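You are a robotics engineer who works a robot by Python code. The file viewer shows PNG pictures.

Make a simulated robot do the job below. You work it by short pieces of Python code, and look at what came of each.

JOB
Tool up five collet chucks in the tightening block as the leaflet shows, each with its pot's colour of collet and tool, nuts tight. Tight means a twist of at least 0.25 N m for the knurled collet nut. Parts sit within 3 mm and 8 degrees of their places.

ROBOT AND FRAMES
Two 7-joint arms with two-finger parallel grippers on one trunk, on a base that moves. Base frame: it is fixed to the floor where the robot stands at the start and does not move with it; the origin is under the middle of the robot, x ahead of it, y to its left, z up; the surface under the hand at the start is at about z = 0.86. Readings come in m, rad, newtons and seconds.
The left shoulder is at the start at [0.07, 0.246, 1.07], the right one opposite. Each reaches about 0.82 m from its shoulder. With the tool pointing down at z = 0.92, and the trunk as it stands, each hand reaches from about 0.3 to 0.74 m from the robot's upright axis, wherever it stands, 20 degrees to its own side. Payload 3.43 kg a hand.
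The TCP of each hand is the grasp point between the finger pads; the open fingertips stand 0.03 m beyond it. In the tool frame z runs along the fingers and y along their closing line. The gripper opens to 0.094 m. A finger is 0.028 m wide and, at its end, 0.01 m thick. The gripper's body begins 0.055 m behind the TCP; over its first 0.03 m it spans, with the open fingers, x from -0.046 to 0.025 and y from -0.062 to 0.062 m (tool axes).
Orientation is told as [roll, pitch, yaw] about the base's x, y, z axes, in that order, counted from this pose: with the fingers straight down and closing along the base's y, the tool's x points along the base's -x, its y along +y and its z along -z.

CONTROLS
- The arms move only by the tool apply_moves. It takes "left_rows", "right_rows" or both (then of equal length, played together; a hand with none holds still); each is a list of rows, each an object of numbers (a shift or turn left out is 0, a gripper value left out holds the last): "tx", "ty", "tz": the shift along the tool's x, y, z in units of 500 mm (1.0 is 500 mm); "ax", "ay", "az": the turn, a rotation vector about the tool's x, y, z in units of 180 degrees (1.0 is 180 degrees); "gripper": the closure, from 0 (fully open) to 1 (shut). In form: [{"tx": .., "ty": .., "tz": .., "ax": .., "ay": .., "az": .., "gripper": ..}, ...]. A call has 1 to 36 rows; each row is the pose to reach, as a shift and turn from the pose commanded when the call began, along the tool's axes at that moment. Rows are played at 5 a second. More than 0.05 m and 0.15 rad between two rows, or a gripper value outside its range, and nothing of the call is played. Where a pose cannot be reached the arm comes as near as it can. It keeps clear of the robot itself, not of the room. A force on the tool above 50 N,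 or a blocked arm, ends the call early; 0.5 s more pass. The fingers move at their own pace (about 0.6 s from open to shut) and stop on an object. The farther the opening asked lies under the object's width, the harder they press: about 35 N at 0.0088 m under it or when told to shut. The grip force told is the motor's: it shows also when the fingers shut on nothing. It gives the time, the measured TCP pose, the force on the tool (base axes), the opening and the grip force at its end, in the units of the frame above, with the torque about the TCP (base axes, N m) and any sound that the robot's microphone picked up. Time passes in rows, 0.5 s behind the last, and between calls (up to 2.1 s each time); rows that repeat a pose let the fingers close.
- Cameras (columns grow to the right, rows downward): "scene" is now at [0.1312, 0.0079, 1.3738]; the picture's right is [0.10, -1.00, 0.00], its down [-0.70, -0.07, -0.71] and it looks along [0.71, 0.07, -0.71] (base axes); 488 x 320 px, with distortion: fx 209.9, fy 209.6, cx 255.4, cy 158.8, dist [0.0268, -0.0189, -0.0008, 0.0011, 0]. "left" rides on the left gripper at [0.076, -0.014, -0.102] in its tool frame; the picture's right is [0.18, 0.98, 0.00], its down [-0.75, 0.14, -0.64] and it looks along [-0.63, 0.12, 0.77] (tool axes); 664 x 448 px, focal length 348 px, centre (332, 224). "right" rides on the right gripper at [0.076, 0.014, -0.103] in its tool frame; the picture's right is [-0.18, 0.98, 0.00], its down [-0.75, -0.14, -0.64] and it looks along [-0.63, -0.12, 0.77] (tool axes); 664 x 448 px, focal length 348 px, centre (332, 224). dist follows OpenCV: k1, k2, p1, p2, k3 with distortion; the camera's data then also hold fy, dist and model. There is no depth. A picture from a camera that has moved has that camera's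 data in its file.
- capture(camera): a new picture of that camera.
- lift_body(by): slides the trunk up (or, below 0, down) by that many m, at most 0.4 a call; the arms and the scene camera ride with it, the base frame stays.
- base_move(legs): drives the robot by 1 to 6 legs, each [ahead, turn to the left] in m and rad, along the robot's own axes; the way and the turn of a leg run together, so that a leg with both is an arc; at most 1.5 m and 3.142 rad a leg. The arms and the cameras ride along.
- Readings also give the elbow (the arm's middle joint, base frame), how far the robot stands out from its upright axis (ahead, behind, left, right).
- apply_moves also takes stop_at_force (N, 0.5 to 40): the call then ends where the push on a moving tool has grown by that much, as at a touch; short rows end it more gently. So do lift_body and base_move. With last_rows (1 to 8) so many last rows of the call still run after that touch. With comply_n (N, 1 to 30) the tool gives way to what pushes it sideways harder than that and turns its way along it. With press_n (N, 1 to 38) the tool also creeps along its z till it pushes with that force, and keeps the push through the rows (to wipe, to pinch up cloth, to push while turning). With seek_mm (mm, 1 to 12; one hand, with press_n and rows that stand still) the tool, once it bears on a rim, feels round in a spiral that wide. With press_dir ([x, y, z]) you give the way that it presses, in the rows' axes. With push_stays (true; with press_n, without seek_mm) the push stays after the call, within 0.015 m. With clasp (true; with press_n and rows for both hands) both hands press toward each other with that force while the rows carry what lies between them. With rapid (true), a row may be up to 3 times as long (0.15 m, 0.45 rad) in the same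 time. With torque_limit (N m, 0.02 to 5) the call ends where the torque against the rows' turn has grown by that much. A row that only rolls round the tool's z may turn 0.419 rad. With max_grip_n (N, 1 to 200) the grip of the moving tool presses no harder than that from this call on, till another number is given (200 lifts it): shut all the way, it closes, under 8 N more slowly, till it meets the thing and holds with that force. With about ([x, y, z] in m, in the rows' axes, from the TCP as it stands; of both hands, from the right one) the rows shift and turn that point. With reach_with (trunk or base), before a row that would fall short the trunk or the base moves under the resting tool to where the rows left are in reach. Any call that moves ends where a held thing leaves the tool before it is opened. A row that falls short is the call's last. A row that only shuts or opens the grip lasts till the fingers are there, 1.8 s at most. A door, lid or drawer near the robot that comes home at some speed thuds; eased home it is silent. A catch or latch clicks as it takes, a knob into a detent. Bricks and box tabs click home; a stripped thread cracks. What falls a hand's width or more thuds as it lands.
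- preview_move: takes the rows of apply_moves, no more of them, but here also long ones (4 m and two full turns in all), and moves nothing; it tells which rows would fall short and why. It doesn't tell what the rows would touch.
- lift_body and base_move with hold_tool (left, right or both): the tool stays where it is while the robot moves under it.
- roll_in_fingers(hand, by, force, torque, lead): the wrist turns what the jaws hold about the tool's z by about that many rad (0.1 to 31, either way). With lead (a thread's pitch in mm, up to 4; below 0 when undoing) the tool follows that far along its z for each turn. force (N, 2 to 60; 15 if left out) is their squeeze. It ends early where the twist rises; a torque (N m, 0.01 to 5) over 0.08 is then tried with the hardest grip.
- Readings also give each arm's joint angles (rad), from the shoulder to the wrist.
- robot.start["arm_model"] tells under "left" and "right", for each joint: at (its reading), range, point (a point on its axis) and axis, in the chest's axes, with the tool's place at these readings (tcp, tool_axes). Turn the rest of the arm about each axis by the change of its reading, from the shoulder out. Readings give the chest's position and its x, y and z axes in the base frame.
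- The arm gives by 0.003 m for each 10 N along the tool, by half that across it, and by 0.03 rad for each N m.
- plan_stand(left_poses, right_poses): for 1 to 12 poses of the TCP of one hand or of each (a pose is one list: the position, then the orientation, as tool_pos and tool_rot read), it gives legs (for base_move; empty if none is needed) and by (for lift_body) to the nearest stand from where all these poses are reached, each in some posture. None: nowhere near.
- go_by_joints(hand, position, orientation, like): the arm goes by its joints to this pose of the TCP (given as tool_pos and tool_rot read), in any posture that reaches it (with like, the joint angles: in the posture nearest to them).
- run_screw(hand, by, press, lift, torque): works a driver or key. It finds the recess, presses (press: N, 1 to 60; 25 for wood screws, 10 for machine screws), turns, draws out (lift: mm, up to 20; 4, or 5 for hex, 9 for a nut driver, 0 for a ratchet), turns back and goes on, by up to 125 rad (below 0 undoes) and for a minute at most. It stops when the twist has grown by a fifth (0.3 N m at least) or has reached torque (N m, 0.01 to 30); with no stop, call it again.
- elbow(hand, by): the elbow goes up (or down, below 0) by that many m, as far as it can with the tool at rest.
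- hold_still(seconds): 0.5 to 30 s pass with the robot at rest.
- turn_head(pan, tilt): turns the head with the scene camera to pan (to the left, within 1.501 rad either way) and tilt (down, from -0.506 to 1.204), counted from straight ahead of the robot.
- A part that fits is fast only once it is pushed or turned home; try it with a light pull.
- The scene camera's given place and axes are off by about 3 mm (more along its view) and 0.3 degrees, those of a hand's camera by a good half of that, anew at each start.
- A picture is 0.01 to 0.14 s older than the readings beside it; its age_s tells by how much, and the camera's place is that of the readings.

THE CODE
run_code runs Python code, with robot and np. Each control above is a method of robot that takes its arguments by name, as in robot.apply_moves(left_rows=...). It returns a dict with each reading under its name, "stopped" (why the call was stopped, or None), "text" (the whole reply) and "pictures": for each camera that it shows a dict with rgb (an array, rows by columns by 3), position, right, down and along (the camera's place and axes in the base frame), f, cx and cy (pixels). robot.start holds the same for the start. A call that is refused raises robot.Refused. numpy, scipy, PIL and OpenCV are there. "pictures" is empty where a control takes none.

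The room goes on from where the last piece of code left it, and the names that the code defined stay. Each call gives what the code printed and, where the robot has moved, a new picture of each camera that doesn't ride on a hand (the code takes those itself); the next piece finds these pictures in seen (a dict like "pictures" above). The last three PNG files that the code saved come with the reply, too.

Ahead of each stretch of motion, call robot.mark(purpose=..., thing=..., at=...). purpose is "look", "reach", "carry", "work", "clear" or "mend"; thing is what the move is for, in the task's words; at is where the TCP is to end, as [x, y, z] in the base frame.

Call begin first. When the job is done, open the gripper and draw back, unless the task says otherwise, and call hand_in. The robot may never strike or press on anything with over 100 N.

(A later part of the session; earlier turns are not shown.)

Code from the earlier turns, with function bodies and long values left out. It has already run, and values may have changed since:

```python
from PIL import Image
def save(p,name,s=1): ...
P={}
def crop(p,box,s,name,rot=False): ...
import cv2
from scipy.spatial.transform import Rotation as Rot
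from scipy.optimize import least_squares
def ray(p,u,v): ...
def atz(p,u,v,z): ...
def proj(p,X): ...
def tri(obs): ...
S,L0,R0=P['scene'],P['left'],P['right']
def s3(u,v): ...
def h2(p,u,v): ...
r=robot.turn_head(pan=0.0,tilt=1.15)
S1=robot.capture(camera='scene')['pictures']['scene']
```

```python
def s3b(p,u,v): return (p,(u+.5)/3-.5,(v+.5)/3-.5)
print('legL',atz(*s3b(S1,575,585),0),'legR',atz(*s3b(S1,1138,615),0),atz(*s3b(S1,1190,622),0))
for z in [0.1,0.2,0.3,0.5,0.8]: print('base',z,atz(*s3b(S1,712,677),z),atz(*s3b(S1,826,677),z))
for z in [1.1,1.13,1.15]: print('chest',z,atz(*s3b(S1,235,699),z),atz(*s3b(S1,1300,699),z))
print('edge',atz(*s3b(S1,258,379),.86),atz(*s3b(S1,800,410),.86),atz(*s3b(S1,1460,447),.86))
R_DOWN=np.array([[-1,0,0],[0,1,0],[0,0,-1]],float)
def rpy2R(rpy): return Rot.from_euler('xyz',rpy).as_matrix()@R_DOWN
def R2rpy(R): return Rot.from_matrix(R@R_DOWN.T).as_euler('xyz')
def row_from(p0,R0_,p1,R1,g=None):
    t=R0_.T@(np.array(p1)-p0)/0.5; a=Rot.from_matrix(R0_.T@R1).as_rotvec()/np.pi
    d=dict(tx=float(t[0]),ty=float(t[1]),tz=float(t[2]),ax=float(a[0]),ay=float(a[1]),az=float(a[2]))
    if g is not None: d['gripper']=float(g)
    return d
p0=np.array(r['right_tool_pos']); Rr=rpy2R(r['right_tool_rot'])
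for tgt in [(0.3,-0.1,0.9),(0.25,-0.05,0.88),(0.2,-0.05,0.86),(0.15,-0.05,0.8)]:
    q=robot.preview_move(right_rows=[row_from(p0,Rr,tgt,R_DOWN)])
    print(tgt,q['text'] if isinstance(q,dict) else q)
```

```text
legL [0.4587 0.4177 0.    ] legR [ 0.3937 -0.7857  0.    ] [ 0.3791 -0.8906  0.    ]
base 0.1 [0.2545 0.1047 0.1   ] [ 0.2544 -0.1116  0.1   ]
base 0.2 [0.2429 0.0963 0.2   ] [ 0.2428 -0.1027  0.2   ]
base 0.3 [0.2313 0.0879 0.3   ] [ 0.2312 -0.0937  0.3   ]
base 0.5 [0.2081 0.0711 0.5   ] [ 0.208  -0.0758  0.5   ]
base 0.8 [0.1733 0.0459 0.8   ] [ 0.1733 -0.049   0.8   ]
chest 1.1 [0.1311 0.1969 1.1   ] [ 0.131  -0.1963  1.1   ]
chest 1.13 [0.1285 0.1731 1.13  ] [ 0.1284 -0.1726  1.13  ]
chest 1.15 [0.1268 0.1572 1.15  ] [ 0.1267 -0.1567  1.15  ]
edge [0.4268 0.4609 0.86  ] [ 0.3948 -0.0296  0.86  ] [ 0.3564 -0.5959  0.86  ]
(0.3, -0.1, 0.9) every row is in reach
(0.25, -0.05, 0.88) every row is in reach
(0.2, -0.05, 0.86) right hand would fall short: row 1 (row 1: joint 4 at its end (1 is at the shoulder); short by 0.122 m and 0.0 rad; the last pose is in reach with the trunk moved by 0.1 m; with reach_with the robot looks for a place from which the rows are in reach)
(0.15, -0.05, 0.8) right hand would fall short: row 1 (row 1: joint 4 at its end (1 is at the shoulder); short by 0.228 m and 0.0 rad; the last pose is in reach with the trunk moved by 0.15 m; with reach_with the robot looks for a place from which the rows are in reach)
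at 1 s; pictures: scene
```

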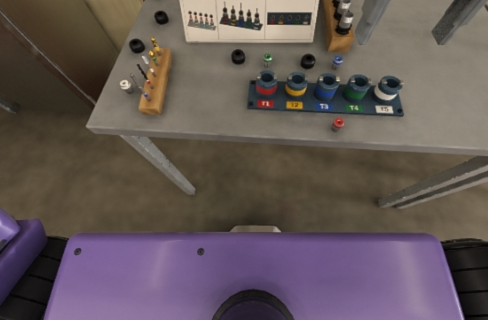

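```python
Rb=Rot.from_euler('y',np.pi/2).as_matrix()@R_DOWN
print(Rb[:,2])
for z in [0.86,0.75]:
  for x in [0.26,0.22,0.19,0.16,0.13,0.10,0.06,0.02]:
    rows=[row_from(p0,Rr,(0.42,-0.1,0.95),R_DOWN),row_from(p0,Rr,(0.32,-0.05,z),Rb),row_from(p0,Rr,(x,0,z),Rb)]
    q=robot.preview_move(right_rows=rows)
    print(z,x,q['text'][:330])
```

```text
[-1.  0. -0.]
0.86 0.26 every row is in reach
0.86 0.22 every row is in reach
0.86 0.19 every row is in reach
0.86 0.16 every row is in reach
0.86 0.13 every row is in reach
0.86 0.1 every row is in reach
0.86 0.06 every row is in reach
0.86 0.02 right hand would fall short: row 3 (row 3: the arm would meet the robot's body; short by 0.019 m and 0.0 rad; the last pose is in reach with the trunk moved by 0.1 m; with reach_with the robot looks for a place from which the rows are in reach)
0.75 0.26 every row is in reach
0.75 0.22 every row is in reach
0.75 0.19 every row is in reach
0.75 0.16 every row is in reach
0.75 0.13 every row is in reach
0.75 0.1 every row is in reach
0.75 0.06 every row is in reach
0.75 0.02 every row is in reach
at 1 s; pictures: scene
```

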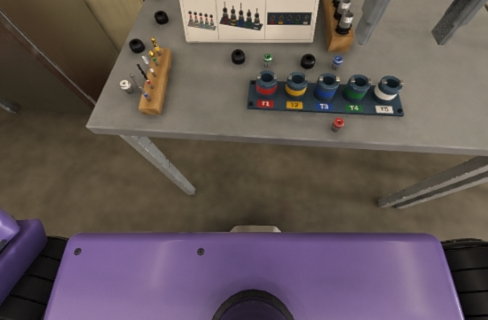

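```python
AM=robot.start['arm_model']
def fk(h,q,full=False):
    m=AM[h]; R=np.eye(3); t=np.zeros(3); pts=[]; axs=[]
    for i in range(7):
        a=np.array(m['axis'][i]); a/=np.linalg.norm(a); p=np.array(m['point'][i])
        pts.append(R@p+t); axs.append(R@a)
        Ri=Rot.from_rotvec(a*(q[i]-m['at'][i])).as_matrix()
        t=R@(p-Ri@p)+t; R=R@Ri
    pos=R@np.array(m['tcp'])+t; Rt=R@np.array(m['tool_axes']).T
    return (pos,Rt,np.array(pts),np.array(axs)) if full else (pos,Rt)
def Rz(a): return Rot.from_euler('z',a).as_matrix()
def Ryaw(a): return Rz(a)@R_DOWN
def ik(h,pos,R,q0=None,marg=0.05):
    m=AM[h]; lo,hi=np.array(m['range']).T; lo=lo+marg; hi=hi-marg
    q0=np.clip(np.array(m['at'] if q0 is None else q0),lo+1e-3,hi-1e-3)
    def f(q):
        p,Rt=fk(h,q); return np.r_[(p-pos)*5,Rot.from_matrix(Rt@R.T).as_rotvec(),0.003*(q-q0)]
    s=least_squares(f,q0,bounds=(lo,hi),max_nfev=60)
    return s.x,np.linalg.norm(s.fun[:3])/5,np.linalg.norm(s.fun[3:6])
import time
t0=time.time()
# reach map through previews, relative to right shoulder (0.07,-0.246), z relative to the present trunk
def pv(h,poses):
    st=r
    p0=np.array(st[h+'_tool_pos']); R_=rpy2R(st[h+'_tool_rot'])
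    rows=[row_from(p0,R_,p,Ryaw(y)) for p,y in poses]
    return robot.preview_move(**{h+'_rows':rows})['text']
for z in [0.80,0.88,0.96]:
    for dx,dy in [(0.14,0.13),(0.14,0.22),(0.17,0.2),(0.2,0.0),(0.24,0),(0.27,0),(0.2,-0.12),(0.6,-0.03),(0.62,-0.03),(0.635,-0.03)]:
        print(z,dx,dy,pv('right',[((0.07+dx,-0.246+dy,z),0)])[:130])
print(time.time()-t0)
```

```text
0.8 0.14 0.13 right hand would fall short: row 1 (row 1: joint 4 at its end (1 is at the shoulder); short by 0.189 m and 0.0 rad; the last pose 
0.8 0.14 0.22 right hand would fall short: row 1 (row 1: the arm would meet the robot's body; short by 0.073 m and 0.0 rad; the last pose is in 
0.8 0.17 0.2 every row is in reach
0.8 0.2 0.0 right hand would fall short: row 1 (row 1: joint 4 at its end (1 is at the shoulder); short by 0.156 m and 0.0 rad; the last pose 
0.8 0.24 0 every row is in reach
0.8 0.27 0 every row is in reach
0.8 0.2 -0.12 right hand would fall short: row 1 (row 1: joint 4 at its end (1 is at the shoulder); short by 0.156 m and 0.0 rad; the last pose 
0.8 0.6 -0.03 every row is in reach
0.8 0.62 -0.03 every row is in reach
0.8 0.635 -0.03 right hand would fall short: row 1 (row 1: the arm is stretched; short by 0.018 m and 0.0 rad; no clear posture reaches the last p
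0.88 0.14 0.13 right hand would fall short: row 1 (row 1: joint 4 at its end (1 is at the shoulder); short by 0.132 m and 0.0 rad; the last pose 
0.88 0.14 0.22 right hand would fall short: row 1 (row 1: the arm would meet the robot's body; short by 0.062 m and 0.0 rad; the last pose is in 
0.88 0.17 0.2 every row is in reach
0.88 0.2 0.0 right hand would fall short: row 1 (row 1: joint 4 at its end (1 is at the shoulder); short by 0.102 m and 0.0 rad; the last pose 
0.88 0.24 0 right hand would fall short: row 1 (row 1: joint 4 at its end (1 is at the shoulder); short by 0.042 m and 0.0 rad; the last pose 
0.88 0.27 0 every row is in reach
0.88 0.2 -0.12 right hand would fall short: row 1 (row 1: joint 4 at its end (1 is at the shoulder); short by 0.097 m and 0.0 rad; the last pose 
0.88 0.6 -0.03 every row is in reach
0.88 0.62 -0.03 every row is in reach
0.88 0.635 -0.03 right hand would fall short: row 1 (row 1: the arm is stretched; short by 0.012 m and 0.0 rad; no clear posture reaches the last p
0.96 0.14 0.13 right hand would fall short: row 1 (row 1: joint 4 at its end (1 is at the shoulder); short by 0.073 m and 0.0 rad; the last pose 
0.96 0.14 0.22 right hand would fall short: row 1 (row 1: the arm would meet the robot's body; short by 0.053 m and 0.0 rad; the last pose is in 
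0.96 0.17 0.2 every row is in reach
0.96 0.2 0.0 right hand would fall short: row 1 (row 1: joint 4 at its end (1 is at the shoulder); short by 0.049 m and 0.0 rad; the last pose 
0.96 0.24 0 every row is in reach
0.96 0.27 0 every row is in reach
0.96 0.2 -0.12 right hand would fall short: row 1 (row 1: joint 4 at its end (1 is at the shoulder); short by 0.022 m and 0.0 rad; the last pose 
0.96 0.6 -0.03 every row is in reach
0.96 0.62 -0.03 every row is in reach
0.96 0.635 -0.03 right hand would fall short: row 1 (row 1: the arm is stretched; short by 0.019 m and 0.0 rad; no clear posture reaches the last p
4.11578369140625
at 1 s; pictures: scene
```

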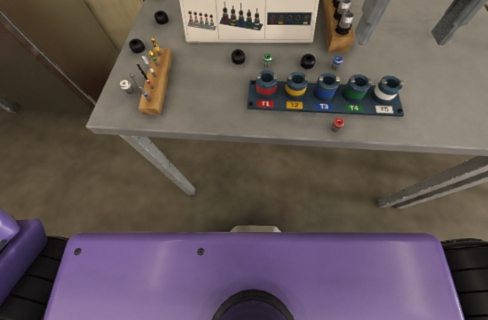

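```python
robot.mark(purpose='look',thing='way to the tightening block and the yellow collet',at=[0.376,-0.194,1.181])
r=robot.turn_head(pan=-0.85,tilt=0.8)
S2=robot.capture(camera='scene')['pictures']['scene']
print({k:v for k,v in S2.items() if k!='rgb'})
save(S2,'scene.png',3)
```

```text
{'position': array([ 0.1035, -0.0605,  1.3724]), 'right': array([-0.75  , -0.6614,  0.0001]), 'down': array([-0.4744,  0.5379, -0.6969]), 'along': array([ 0.4609, -0.5227, -0.7172]), 'f': 209.9, 'cx': 255.4, 'cy': 158.8, 'fy': 209.6, 'dist': array([ 0.0268, -0.0189, -0.0008,  0.0011,  0.    ]), 'model': 'radial', 'age_s': 0.023}
at 3 s; pictures: scene, scene.png
```

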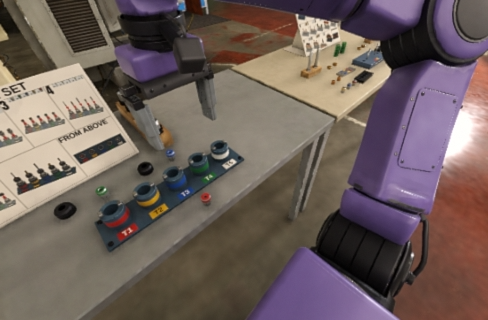

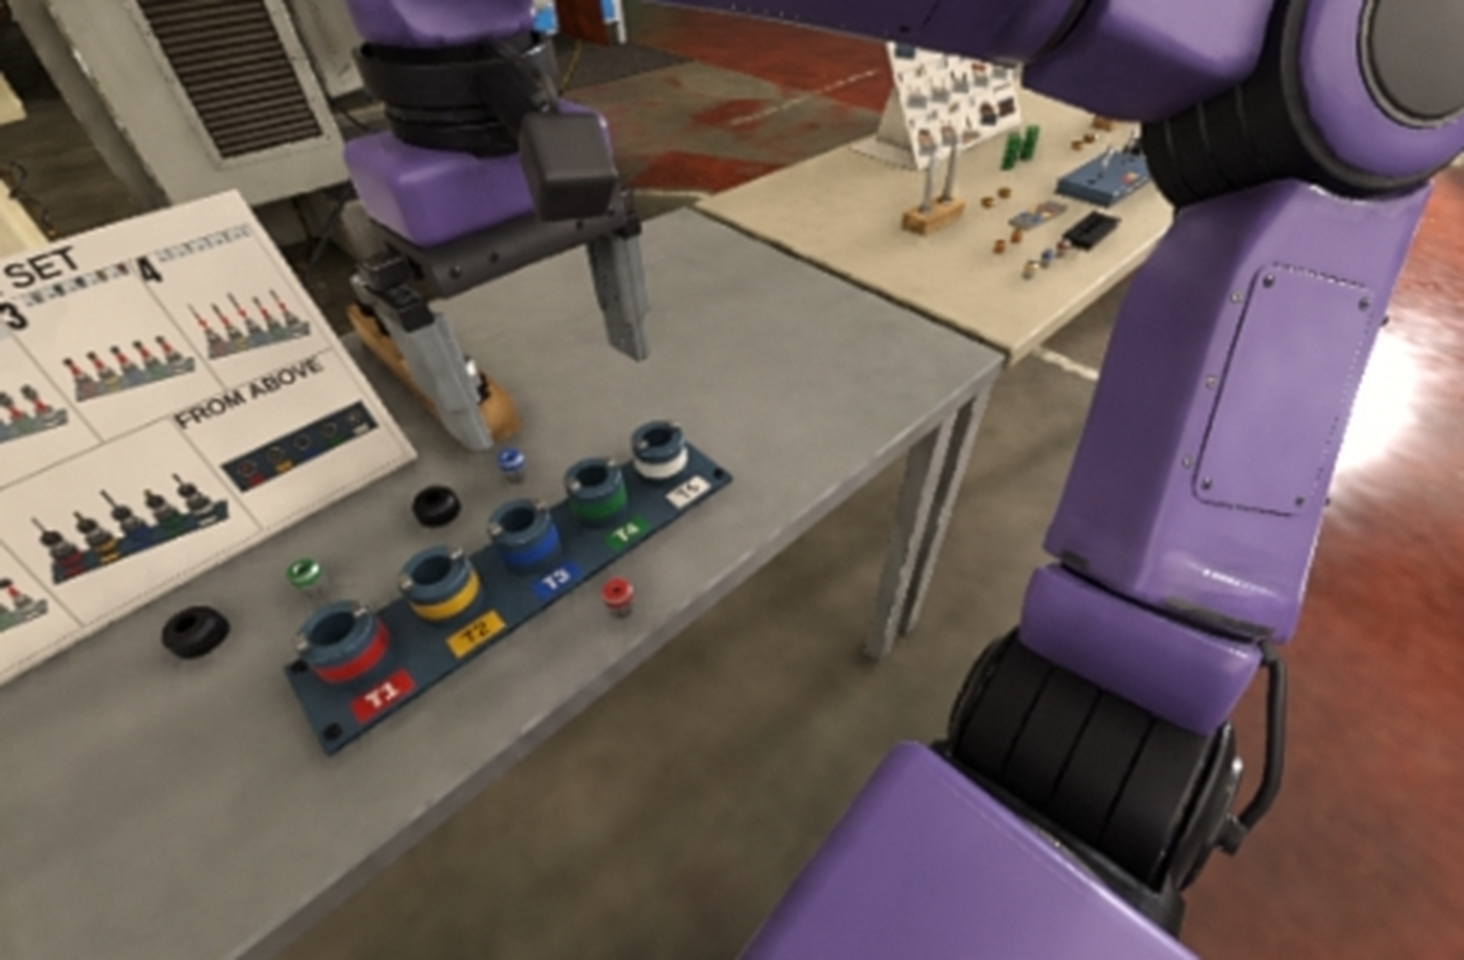

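```python
robot.mark(purpose='reach',thing='collet chucks in their rack',at=[0.376,-0.194,1.281])
r=robot.turn_head(pan=0.0,tilt=0.85)
r=robot.lift_body(by=0.1)
print(r['text'])
def cap(c):
    q=robot.capture(camera=c); p=q['pictures'][c]; return p
S3=cap('scene'); L1=cap('left'); R1=cap('right')
save(S3,'scene.png',3); crop(L1,(0,0,664,448),2,'left.png',True); crop(R1,(0,0,664,448),2,'right.png',True)
```

```text
clock: 6.2
left_tool_pos: [0.5481, 0.2026, 1.2481]
left_tool_rot: [-0.001, 0.002, -0.001]
left_wrist_force: [0.1, -0.7, 0.0]
left_torque: [-0.02, -0.04, -0.01]
left_width: 0.0937
left_grasp_force: 0.0
left_joint angles: [2.663, 0.204, 0.426, 1.19, 0.258, -1.916, 0.923]
left_elbow: [0.2244, 0.2924, 1.4148]
right_tool_pos: [0.3758, -0.1946, 1.28]
right_tool_rot: [0.001, 0.0, 0.001]
right_wrist_force: [-0.4, -0.2, 0.4]
right_torque: [0.01, 0.01, -0.02]
right_width: 0.094
right_grasp_force: 0.1
right_joint angles: [2.96, 0.693, 0.815, 1.815, 0.124, -2.117, 1.508]
right_elbow: [0.1298, -0.4157, 1.4]
trunk travel left (down, up): [-0.75, 0.09]
robot x, y, heading: [0.0019, 0.0036, 0.002]
stands out: [0.608, 0.272, 0.363, 0.494]
chest position: [0.0, 0.0004, 1.1705]
chest axes: [[1.0, 0.0, -0.0003], [0.0, 1.0, 0.0001], [0.0003, -0.0001, 1.0]]
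head pan, tilt: [-0.002, 0.85]
at 6 s; pictures: scene, scene.png, left.png, right.png
```

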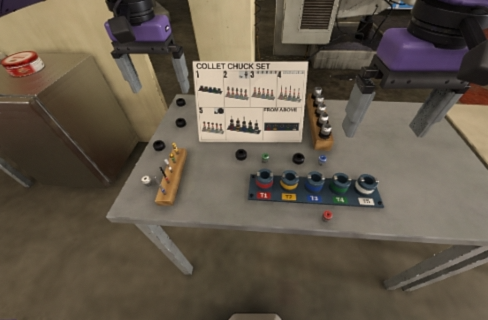

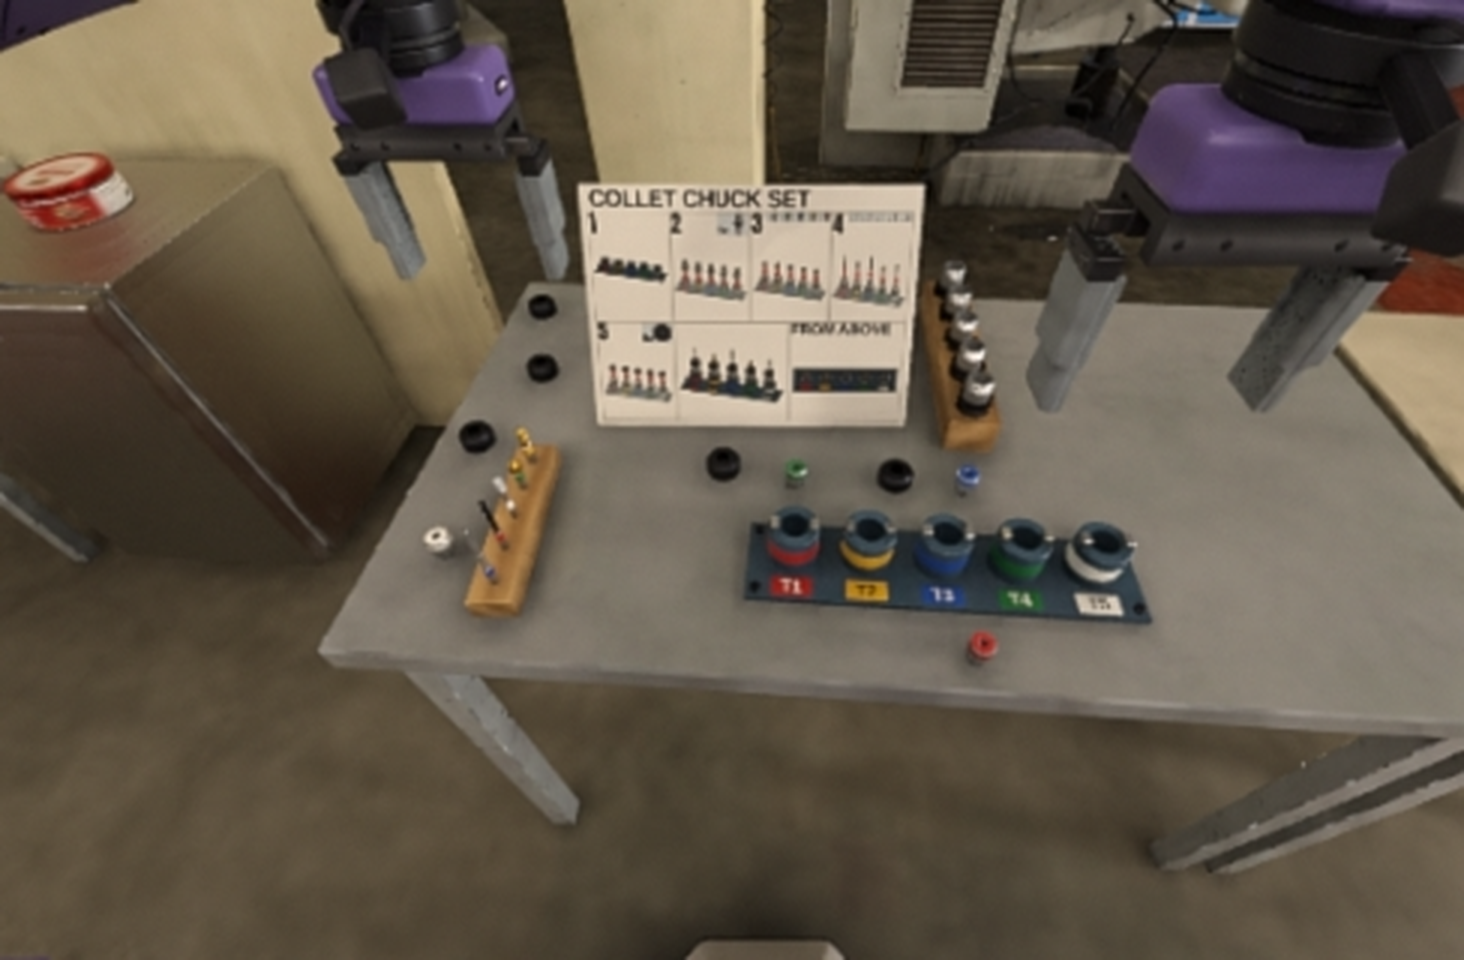

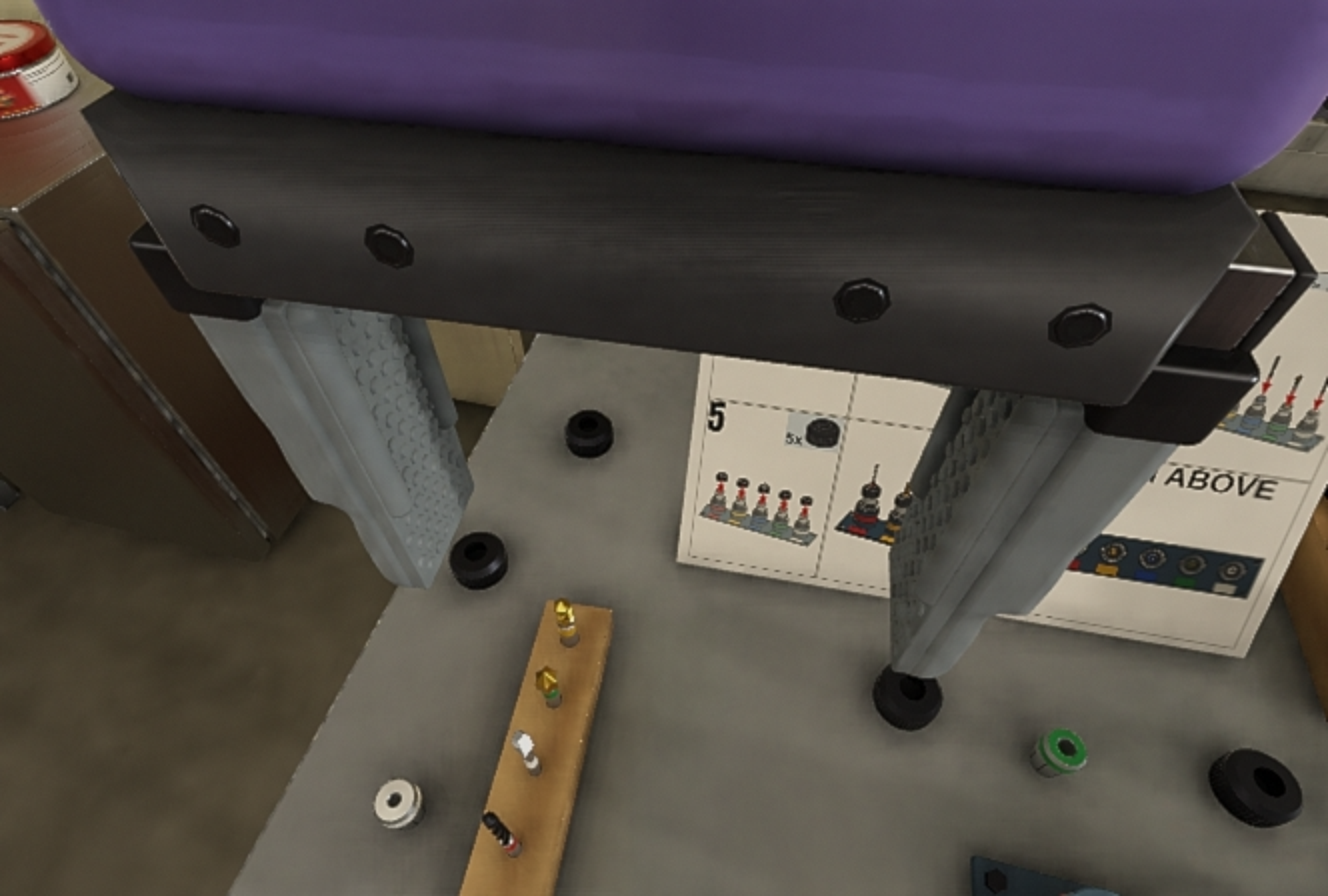

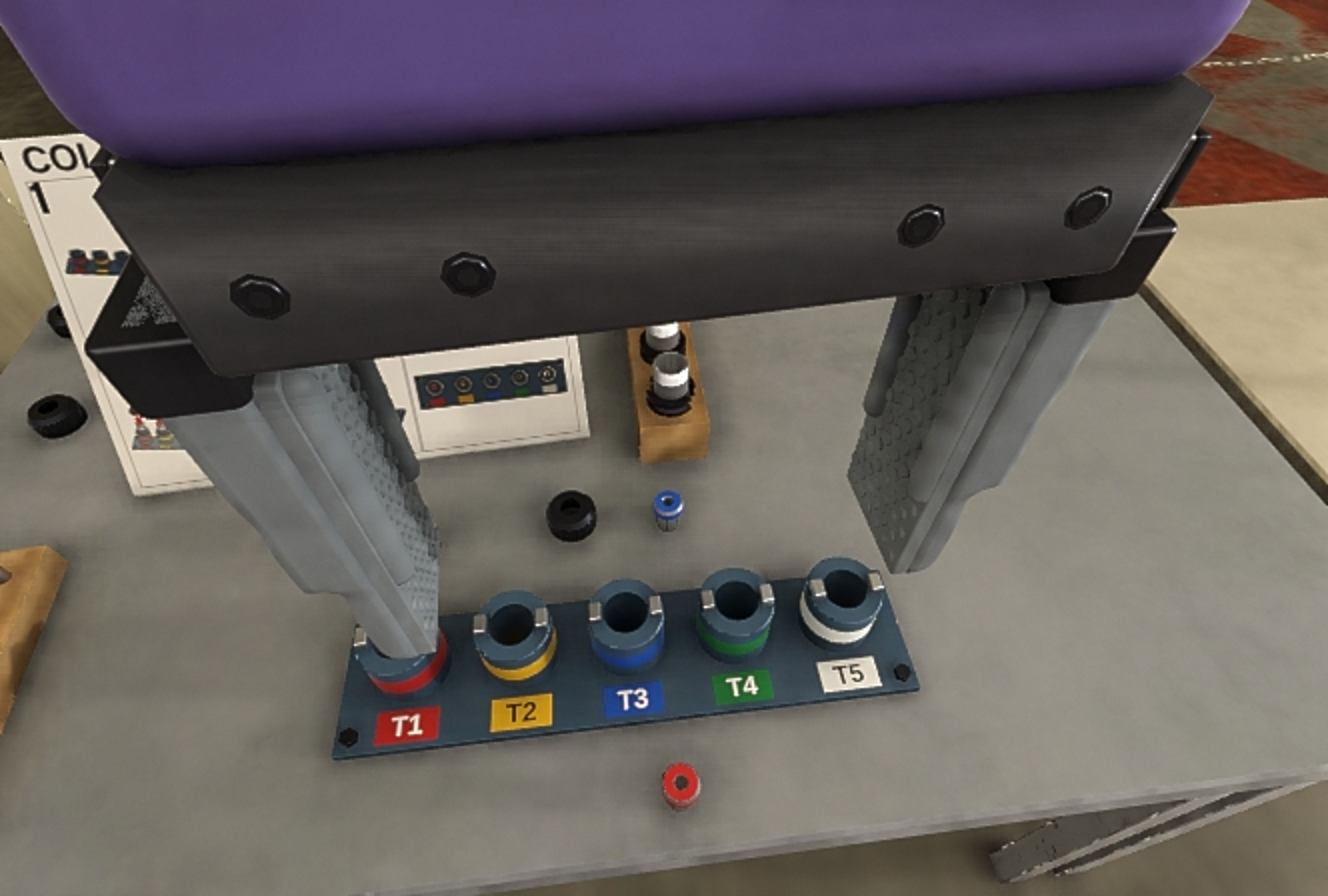

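```python
print('base',tri([s3b(S1,712,677),s3b(S3,707,941)]))
print('leaf TL',tri([s3(641,146),s3b(S3,578,184)]),'TR',tri([s3(1013,160),s3b(S3,925,185),s3b(S2,235,189)]))
crop(S3,(298,78,345,155),14,'a.png')
crop(R1,(664-370,448-275,664-270,448-150),9,'b.png',True)
crop(S1,(315,0,365,60),16,'c.png')
```

```text
base (array([0.2416, 0.0963, 0.2092]), [0.0008, 0.0008])
leaf TL (array([0.8847, 0.2237, 1.1349]), [0.0008, 0.0008]) TR (array([ 0.8898, -0.1881,  1.131 ]), [0.0009, 0.001, 0.0004])
at 6 s; pictures: a.png, b.png, c.png
```

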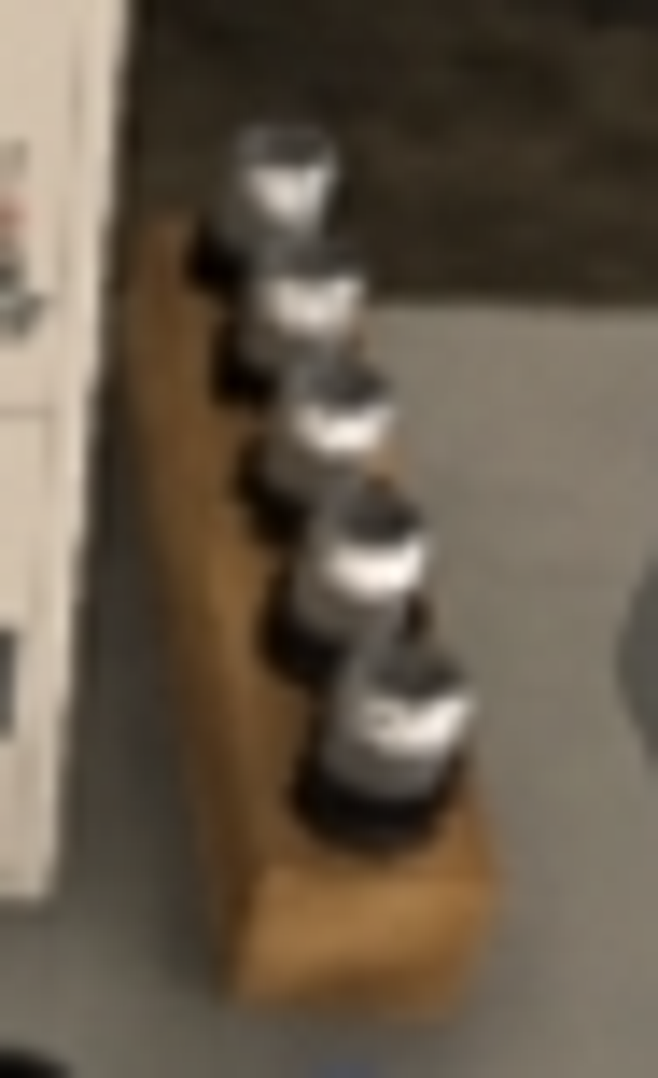

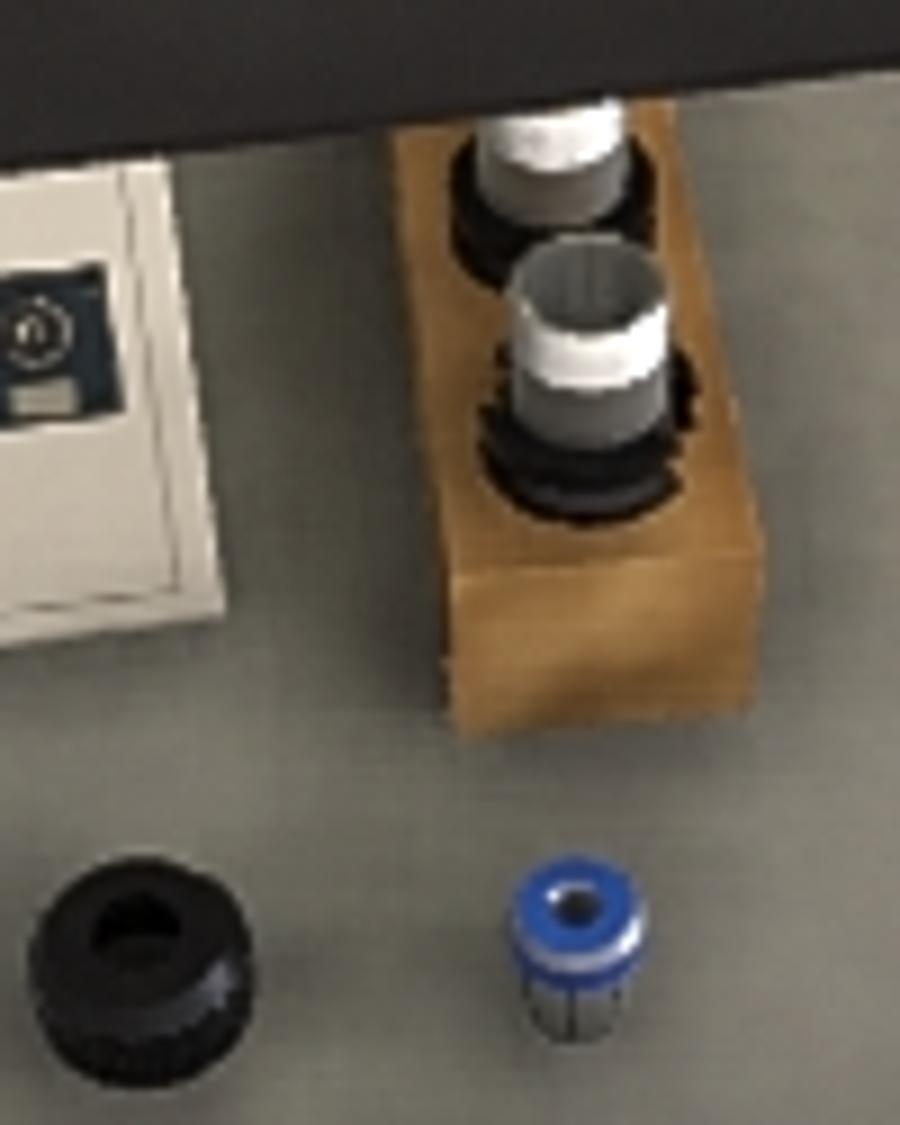

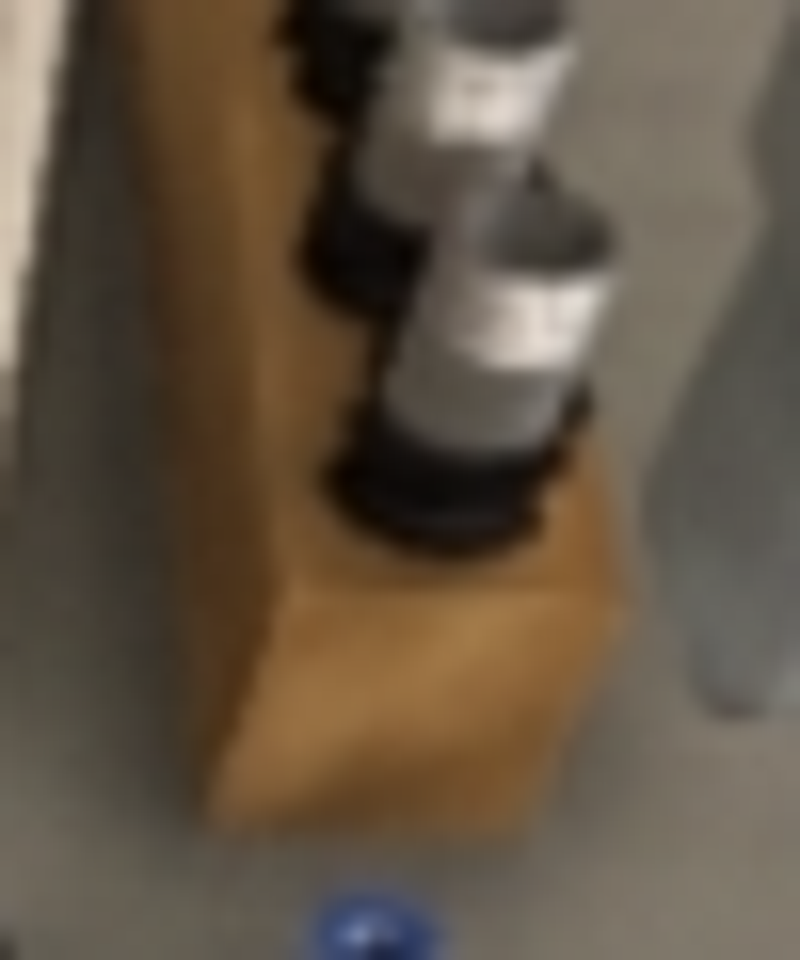

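```python
X,e=tri([(R1,327.9,266.1),(S1,347.75,13.75),(S3,326.8,125.5)]); print(X,e)
Hs=[atz(S3,298+u/14-.5,78+v/14-.5,X[2]) for u,v in [(410,672),(368,515),(335,380),(310,262),(285,147)]]
print(np.array(Hs))
pots0=np.array([[0.548,-0.030],[0.5424,-0.113],[0.537,-0.196],[0.532,-0.278],[0.527,-0.361]])
def sh(b,h):
    s=0.246 if h=='left' else -0.246
    return np.array(b[:2])+Rz(b[2])[:2,:2]@np.array([0.07,s])
for b in [(0.2,-0.25,0),(0.2,-0.25,0.2),(0.2,-0.25,0.3),(0.2,-0.25,0.7),(0.19,-0.25,0.8)]:
    s=sh(b,'right'); print(b,s,'H',np.round([np.linalg.norm(h[:2]-s) for h in Hs],3),'T',np.round(np.linalg.norm(pots0-s,axis=1),3))
```

```text
[ 0.7523 -0.272   0.9527] [0.001, 0.0016, 0.0017]
[[ 0.7496 -0.2709  0.9527]
 [ 0.819  -0.2744  0.9527]
 [ 0.8853 -0.2787  0.9527]
 [ 0.949  -0.2839  0.9527]
 [ 1.0172 -0.2893  0.9527]]
(0.2, -0.25, 0) [ 0.27  -0.496] H [0.53  0.592 0.653 0.711 0.775] T [0.543 0.47  0.402 0.341 0.29 ]
(0.2, -0.25, 0.2) [ 0.3175 -0.4772] H [0.479 0.541 0.602 0.66  0.724] T [0.503 0.428 0.357 0.293 0.24 ]
(0.2, -0.25, 0.3) [ 0.3396 -0.4643] H [0.453 0.516 0.576 0.636 0.7  ] T [0.482 0.406 0.333 0.268 0.214]
(0.2, -0.25, 0.7) [ 0.412  -0.3931] H [0.359 0.424 0.487 0.548 0.614] T [0.388 0.309 0.233 0.166 0.119]
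(0.19, -0.25, 0.8) [ 0.4152 -0.3712] H [0.349 0.415 0.479 0.541 0.607] T [0.366 0.288 0.213 0.149 0.112]
at 6 s; pictures: none, as the robot has not moved
```

```python
def pvs(h,b,poses):
    out=[]
    for p,y in poses:
        q=Rz(-b[2])@(np.array(p)-np.array([b[0],b[1],0])); out.append((q,y-b[2]))
    return pv(h,out)[:200]
for b in [(0.21,-0.33,0.1),(0.19,-0.33,0.1)]:
  print(b)
  for y in [0,0.8,1.57,-0.8]:
    print(' red',y,pvs('right',b,[((0.53,-0.3,1.05),y),((0.422,-0.216,0.95),y),((0.422,-0.216,0.895),y)]))
  for y in [0,0.8,-0.8]:
    print(' T5',y,pvs('right',b,[((0.82,-0.274,1.05),y),((0.82,-0.274,0.96),y),((0.527,-0.361,1.05),y),((0.527,-0.361,0.96),y)]))
    print(' T1 left',y,pvs('left',b,[((0.66,0.285,1.05),y),((0.66,0.285,0.92),y),((0.548,-0.03,1.08),y),((0.548,-0.03,0.96),y),((0.527,-0.361,1.0),y)]))
b=(0.21,-0.33,0.8)
for y in [0,0.8,1.57,-0.8]:
    print(' H5',y,pvs('right',b,[((0.9,-0.3,1.05),y),((1.017,-0.289,1.05),y),((1.017,-0.289,0.96),y),((0.537,-0.196,1.05),y),((0.537,-0.196,0.96),y),((0.548,-0.03,0.96),y)]))
```

```text
(0.21, -0.33, 0.1)
 red 0 right hand would fall short: row 2, 3 (row 2: the arm would meet the robot's body; short by 0.023 m and 0.0 rad; the last pose is in reach with the trunk moved by 0.05 m; with reach_with the robot loo
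 red 0.8 right hand would fall short: row 2, 3 (row 2: the arm would meet the robot's body; short by 0.009 m and 0.0 rad; the last pose is in reach with the trunk moved by 0.05 m; with reach_with the robot loo
 red 1.57 every row is in reach
 red -0.8 right hand would fall short: row 3 (row 3: the arm would meet the robot's body; short by 0.029 m and 0.0 rad; another posture of the arm reaches the last pose; with reach_with the robot looks for a pl
 T5 0 every row is in reach
 T1 left 0 every row is in reach
 T5 0.8 every row is in reach
 T1 left 0.8 every row is in reach
 T5 -0.8 every row is in reach
 T1 left -0.8 every row is in reach
(0.19, -0.33, 0.1)
 red 0 every row is in reach
 red 0.8 every row is in reach
 red 1.57 every row is in reach
 red -0.8 every row is in reach
 T5 0 every row is in reach
 T1 left 0 every row is in reach
 T5 0.8 every row is in reach
 T1 left 0.8 every row is in reach
 T5 -0.8 every row is in reach
 T1 left -0.8 every row is in reach
 H5 0 every row is in reach
 H5 0.8 every row is in reach
 H5 1.57 every row is in reach
 H5 -0.8 every row is in reach
at 6 s; pictures: scene
```

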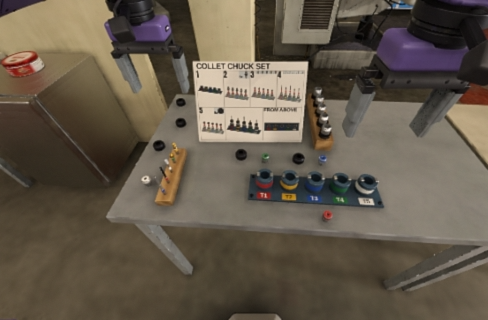

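```python
robot.mark(purpose='reach',thing='collet chucks in their rack',at=[0.60,-0.48,1.28])
r=robot.base_move(legs=[[0,-1.032],[0.39,0],[0,1.15]])
print(r['text'])
S4=cap('scene'); L2=cap('left'); R2=cap('right')
save(S4,'scene.png',3); crop(L2,(0,0,664,448),2,'left.png',True); crop(R2,(0,0,664,448),2,'right.png',True)
```

```text
clock: 14.5
left_tool_pos: [0.7152, -0.0808, 1.2507]
left_tool_rot: [0.0, 0.0, 0.1]
left_wrist_force: [0.6, -0.7, 0.3]
left_torque: [-0.02, -0.02, 0.02]
left_width: 0.0937
left_grasp_force: 0.1
left_joint angles: [2.665, 0.202, 0.424, 1.189, 0.262, -1.918, 0.922]
left_elbow: [0.3858, -0.0226, 1.41]
right_tool_pos: [0.5859, -0.4948, 1.2813]
right_tool_rot: [0.001, -0.003, 0.102]
right_wrist_force: [0.1, 0.3, -0.5]
right_torque: [0.01, 0.01, 0.01]
right_width: 0.094
right_grasp_force: 0.1
right_joint angles: [2.964, 0.689, 0.813, 1.812, 0.127, -2.119, 1.506]
right_elbow: [0.364, -0.7381, 1.4011]
trunk travel left (down, up): [-0.75, 0.09]
robot x, y, heading: [0.1916, -0.3383, 0.107]
stands out: [0.608, 0.272, 0.362, 0.494]
chest position: [0.1914, -0.3393, 1.1696]
chest axes: [[0.9948, 0.1019, -0.0001], [-0.1019, 0.9948, 0.0004], [0.0002, -0.0003, 1.0]]
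head pan, tilt: [-0.002, 0.85]
at 14 s; pictures: scene, scene.png, left.png, right.png
```

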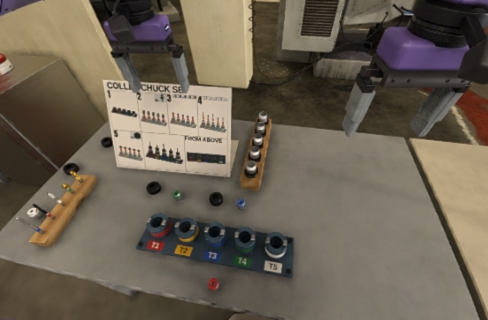

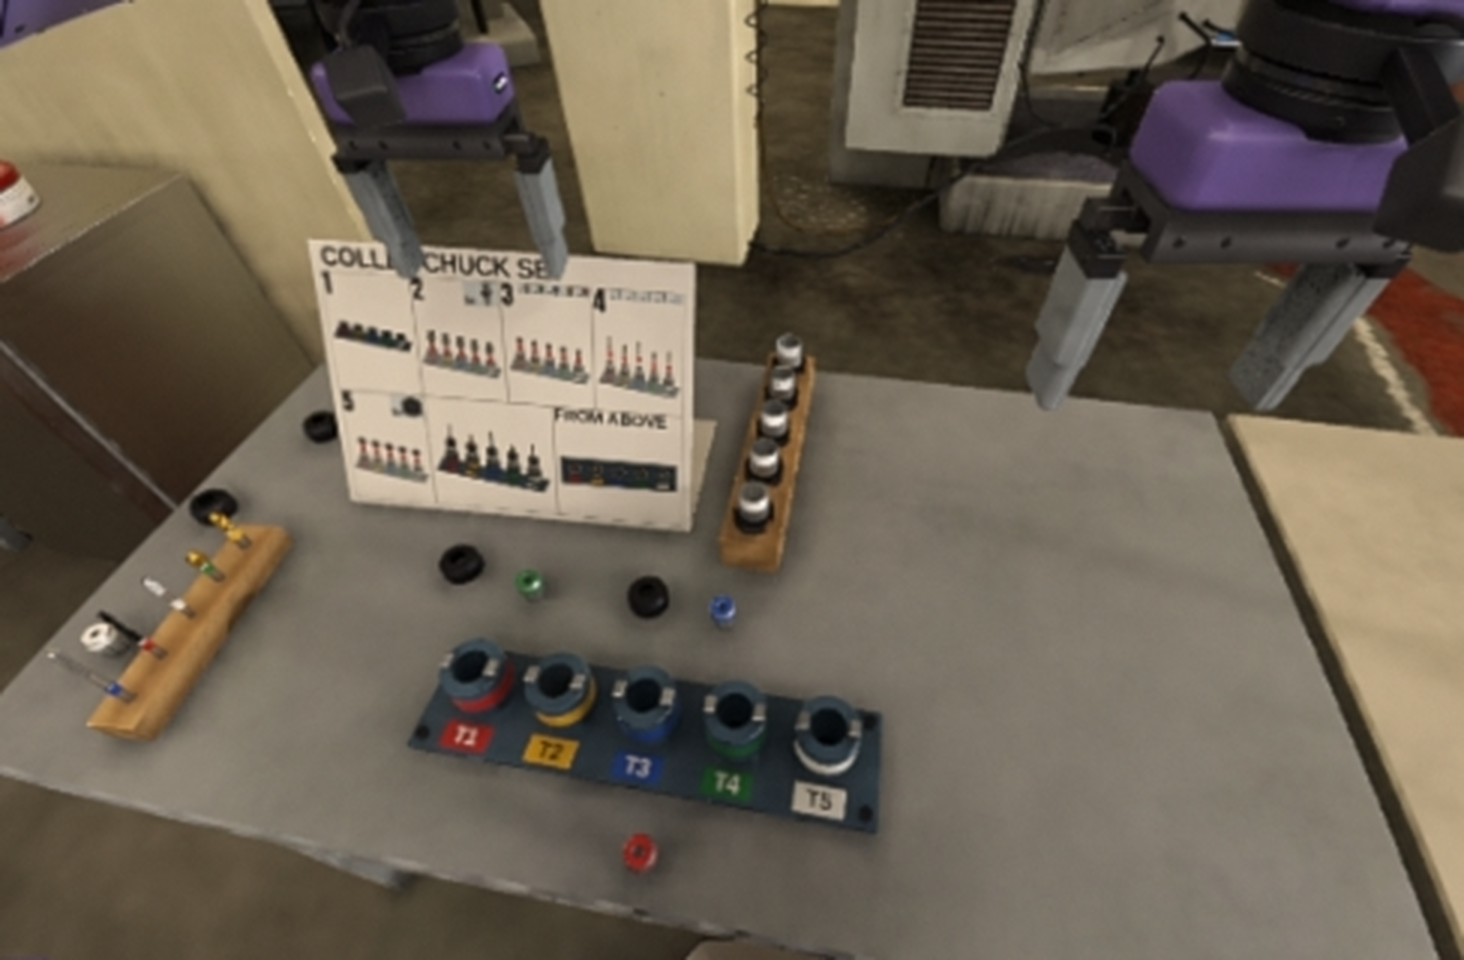

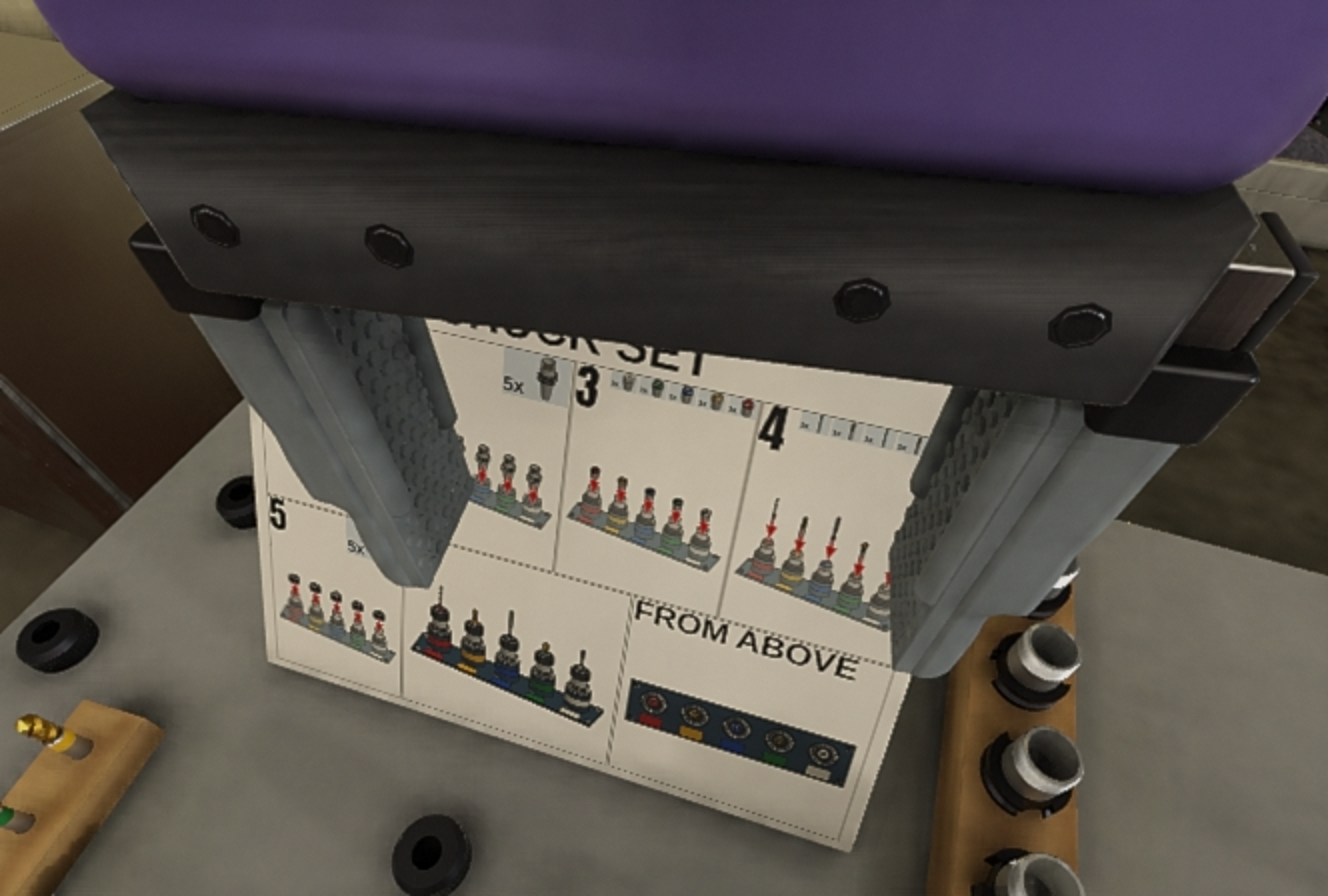

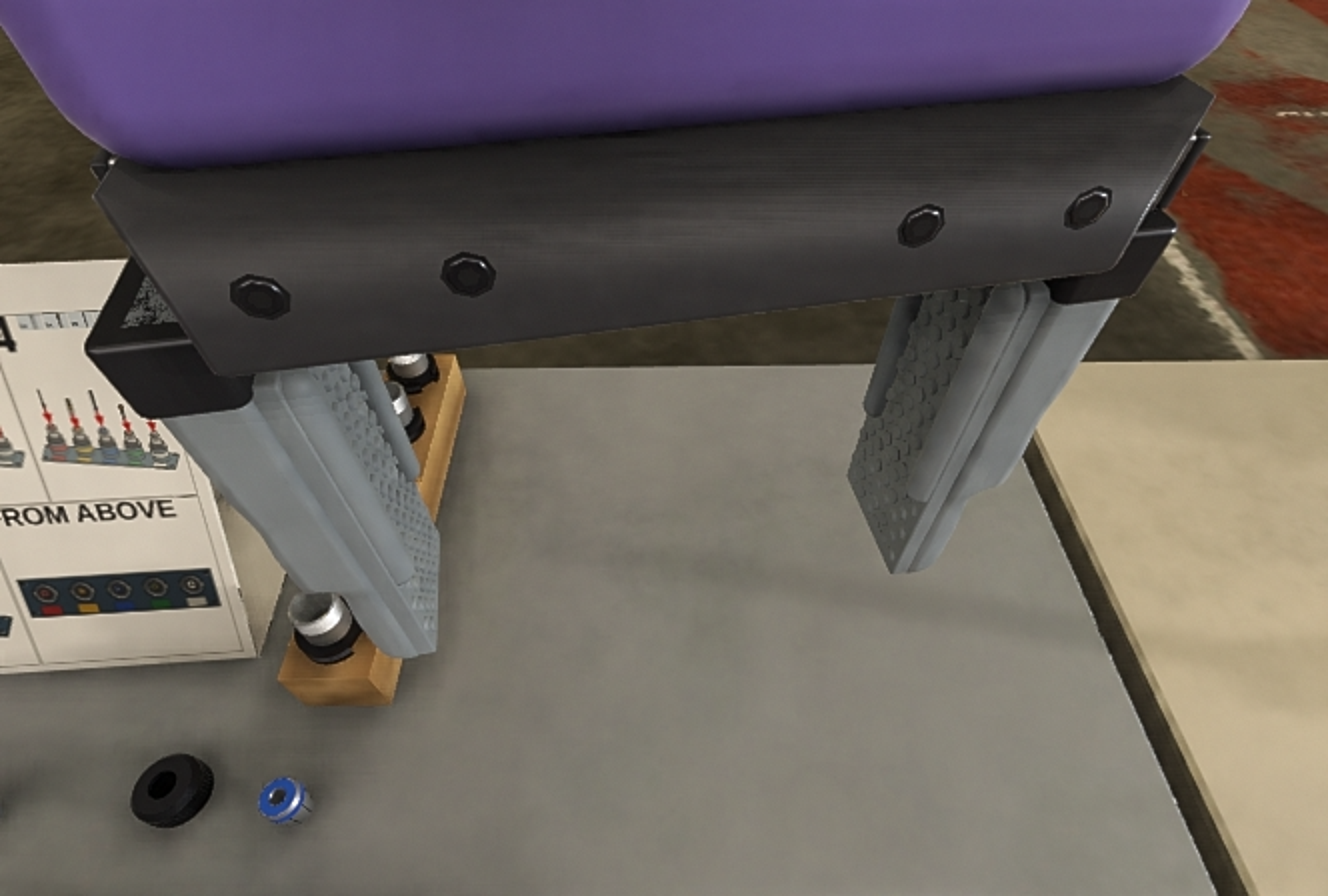

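```python
from PIL import ImageDraw
def zoom(p,X,half,s,circles=(),pts=(),gamma=1.0,rot=None,lines=()):
    c=proj(p,X)[0]; x0=int(round(c[0]))-half; y0=int(round(c[1]))-half
    a=p['rgb'].astype(float)/255
    if gamma!=1: a=a**gamma
    im=Image.fromarray((a*255).astype(np.uint8)).crop((x0,y0,x0+2*half,y0+2*half)).resize((2*half*s,2*half*s),Image.BICUBIC)
    d=ImageDraw.Draw(im)
    T=lambda uv:[((u-x0+.5)*s,(v-y0+.5)*s) for u,v in uv]
    for C,rad,col in circles:
        th=np.linspace(0,2*np.pi,49)
        for u,v in T(proj(p,np.array(C)+rad*np.c_[np.cos(th),np.sin(th),0*th])): d.ellipse((u-1,v-1,u+1,v+1),fill=col)
    for Q,col in pts:
        u,v=T(proj(p,Q))[0]; d.line((u-5,v,u+5,v),fill=col); d.line((u,v-5,u,v+5),fill=col)
    for A,col in lines:
        d.line(T(proj(p,A)),fill=col)
    if rot is None: rot='dist' not in p
    if rot: im=im.rotate(180)
    def back(u,v):
        if rot: u=2*half*s-u; v=2*half*s-v
        return (p,x0+u/s-.5,y0+v/s-.5)
    return im,back
def sheet(ims,name,cols=3):
    w=max(i.width for i in ims); h=max(i.height for i in ims); n=len(ims); cols=min(cols,n); rows=(n+cols-1)//cols
    o=Image.new('RGB',(w*cols,h*rows))
    for k,i in enumerate(ims): o.paste(i,((k%cols)*w,(k//cols)*h))
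    o.save(name)
ims=[]
for p,i in [(R2,0),(R1,0),(L2,1),(L2,2),(L2,3),(R2,4)]:
    ims.append(zoom(p,Hs[i]-[0,0,0.02],32,7,circles=[(Hs[i],0.015,'red')],gamma=0.6)[0])
sheet(ims,'a.png')
im,_=zoom(S4,(0.537,-0.196,0.915),90,7,circles=[(np.r_[q,0.915],0.016,'red') for q in pots0]); im.save('b.png')
crop(L2,(664-470,448-400,664-130,448-165),4,'c.png',True)
```

```text
at 14 s; pictures: a.png, b.png, c.png
```

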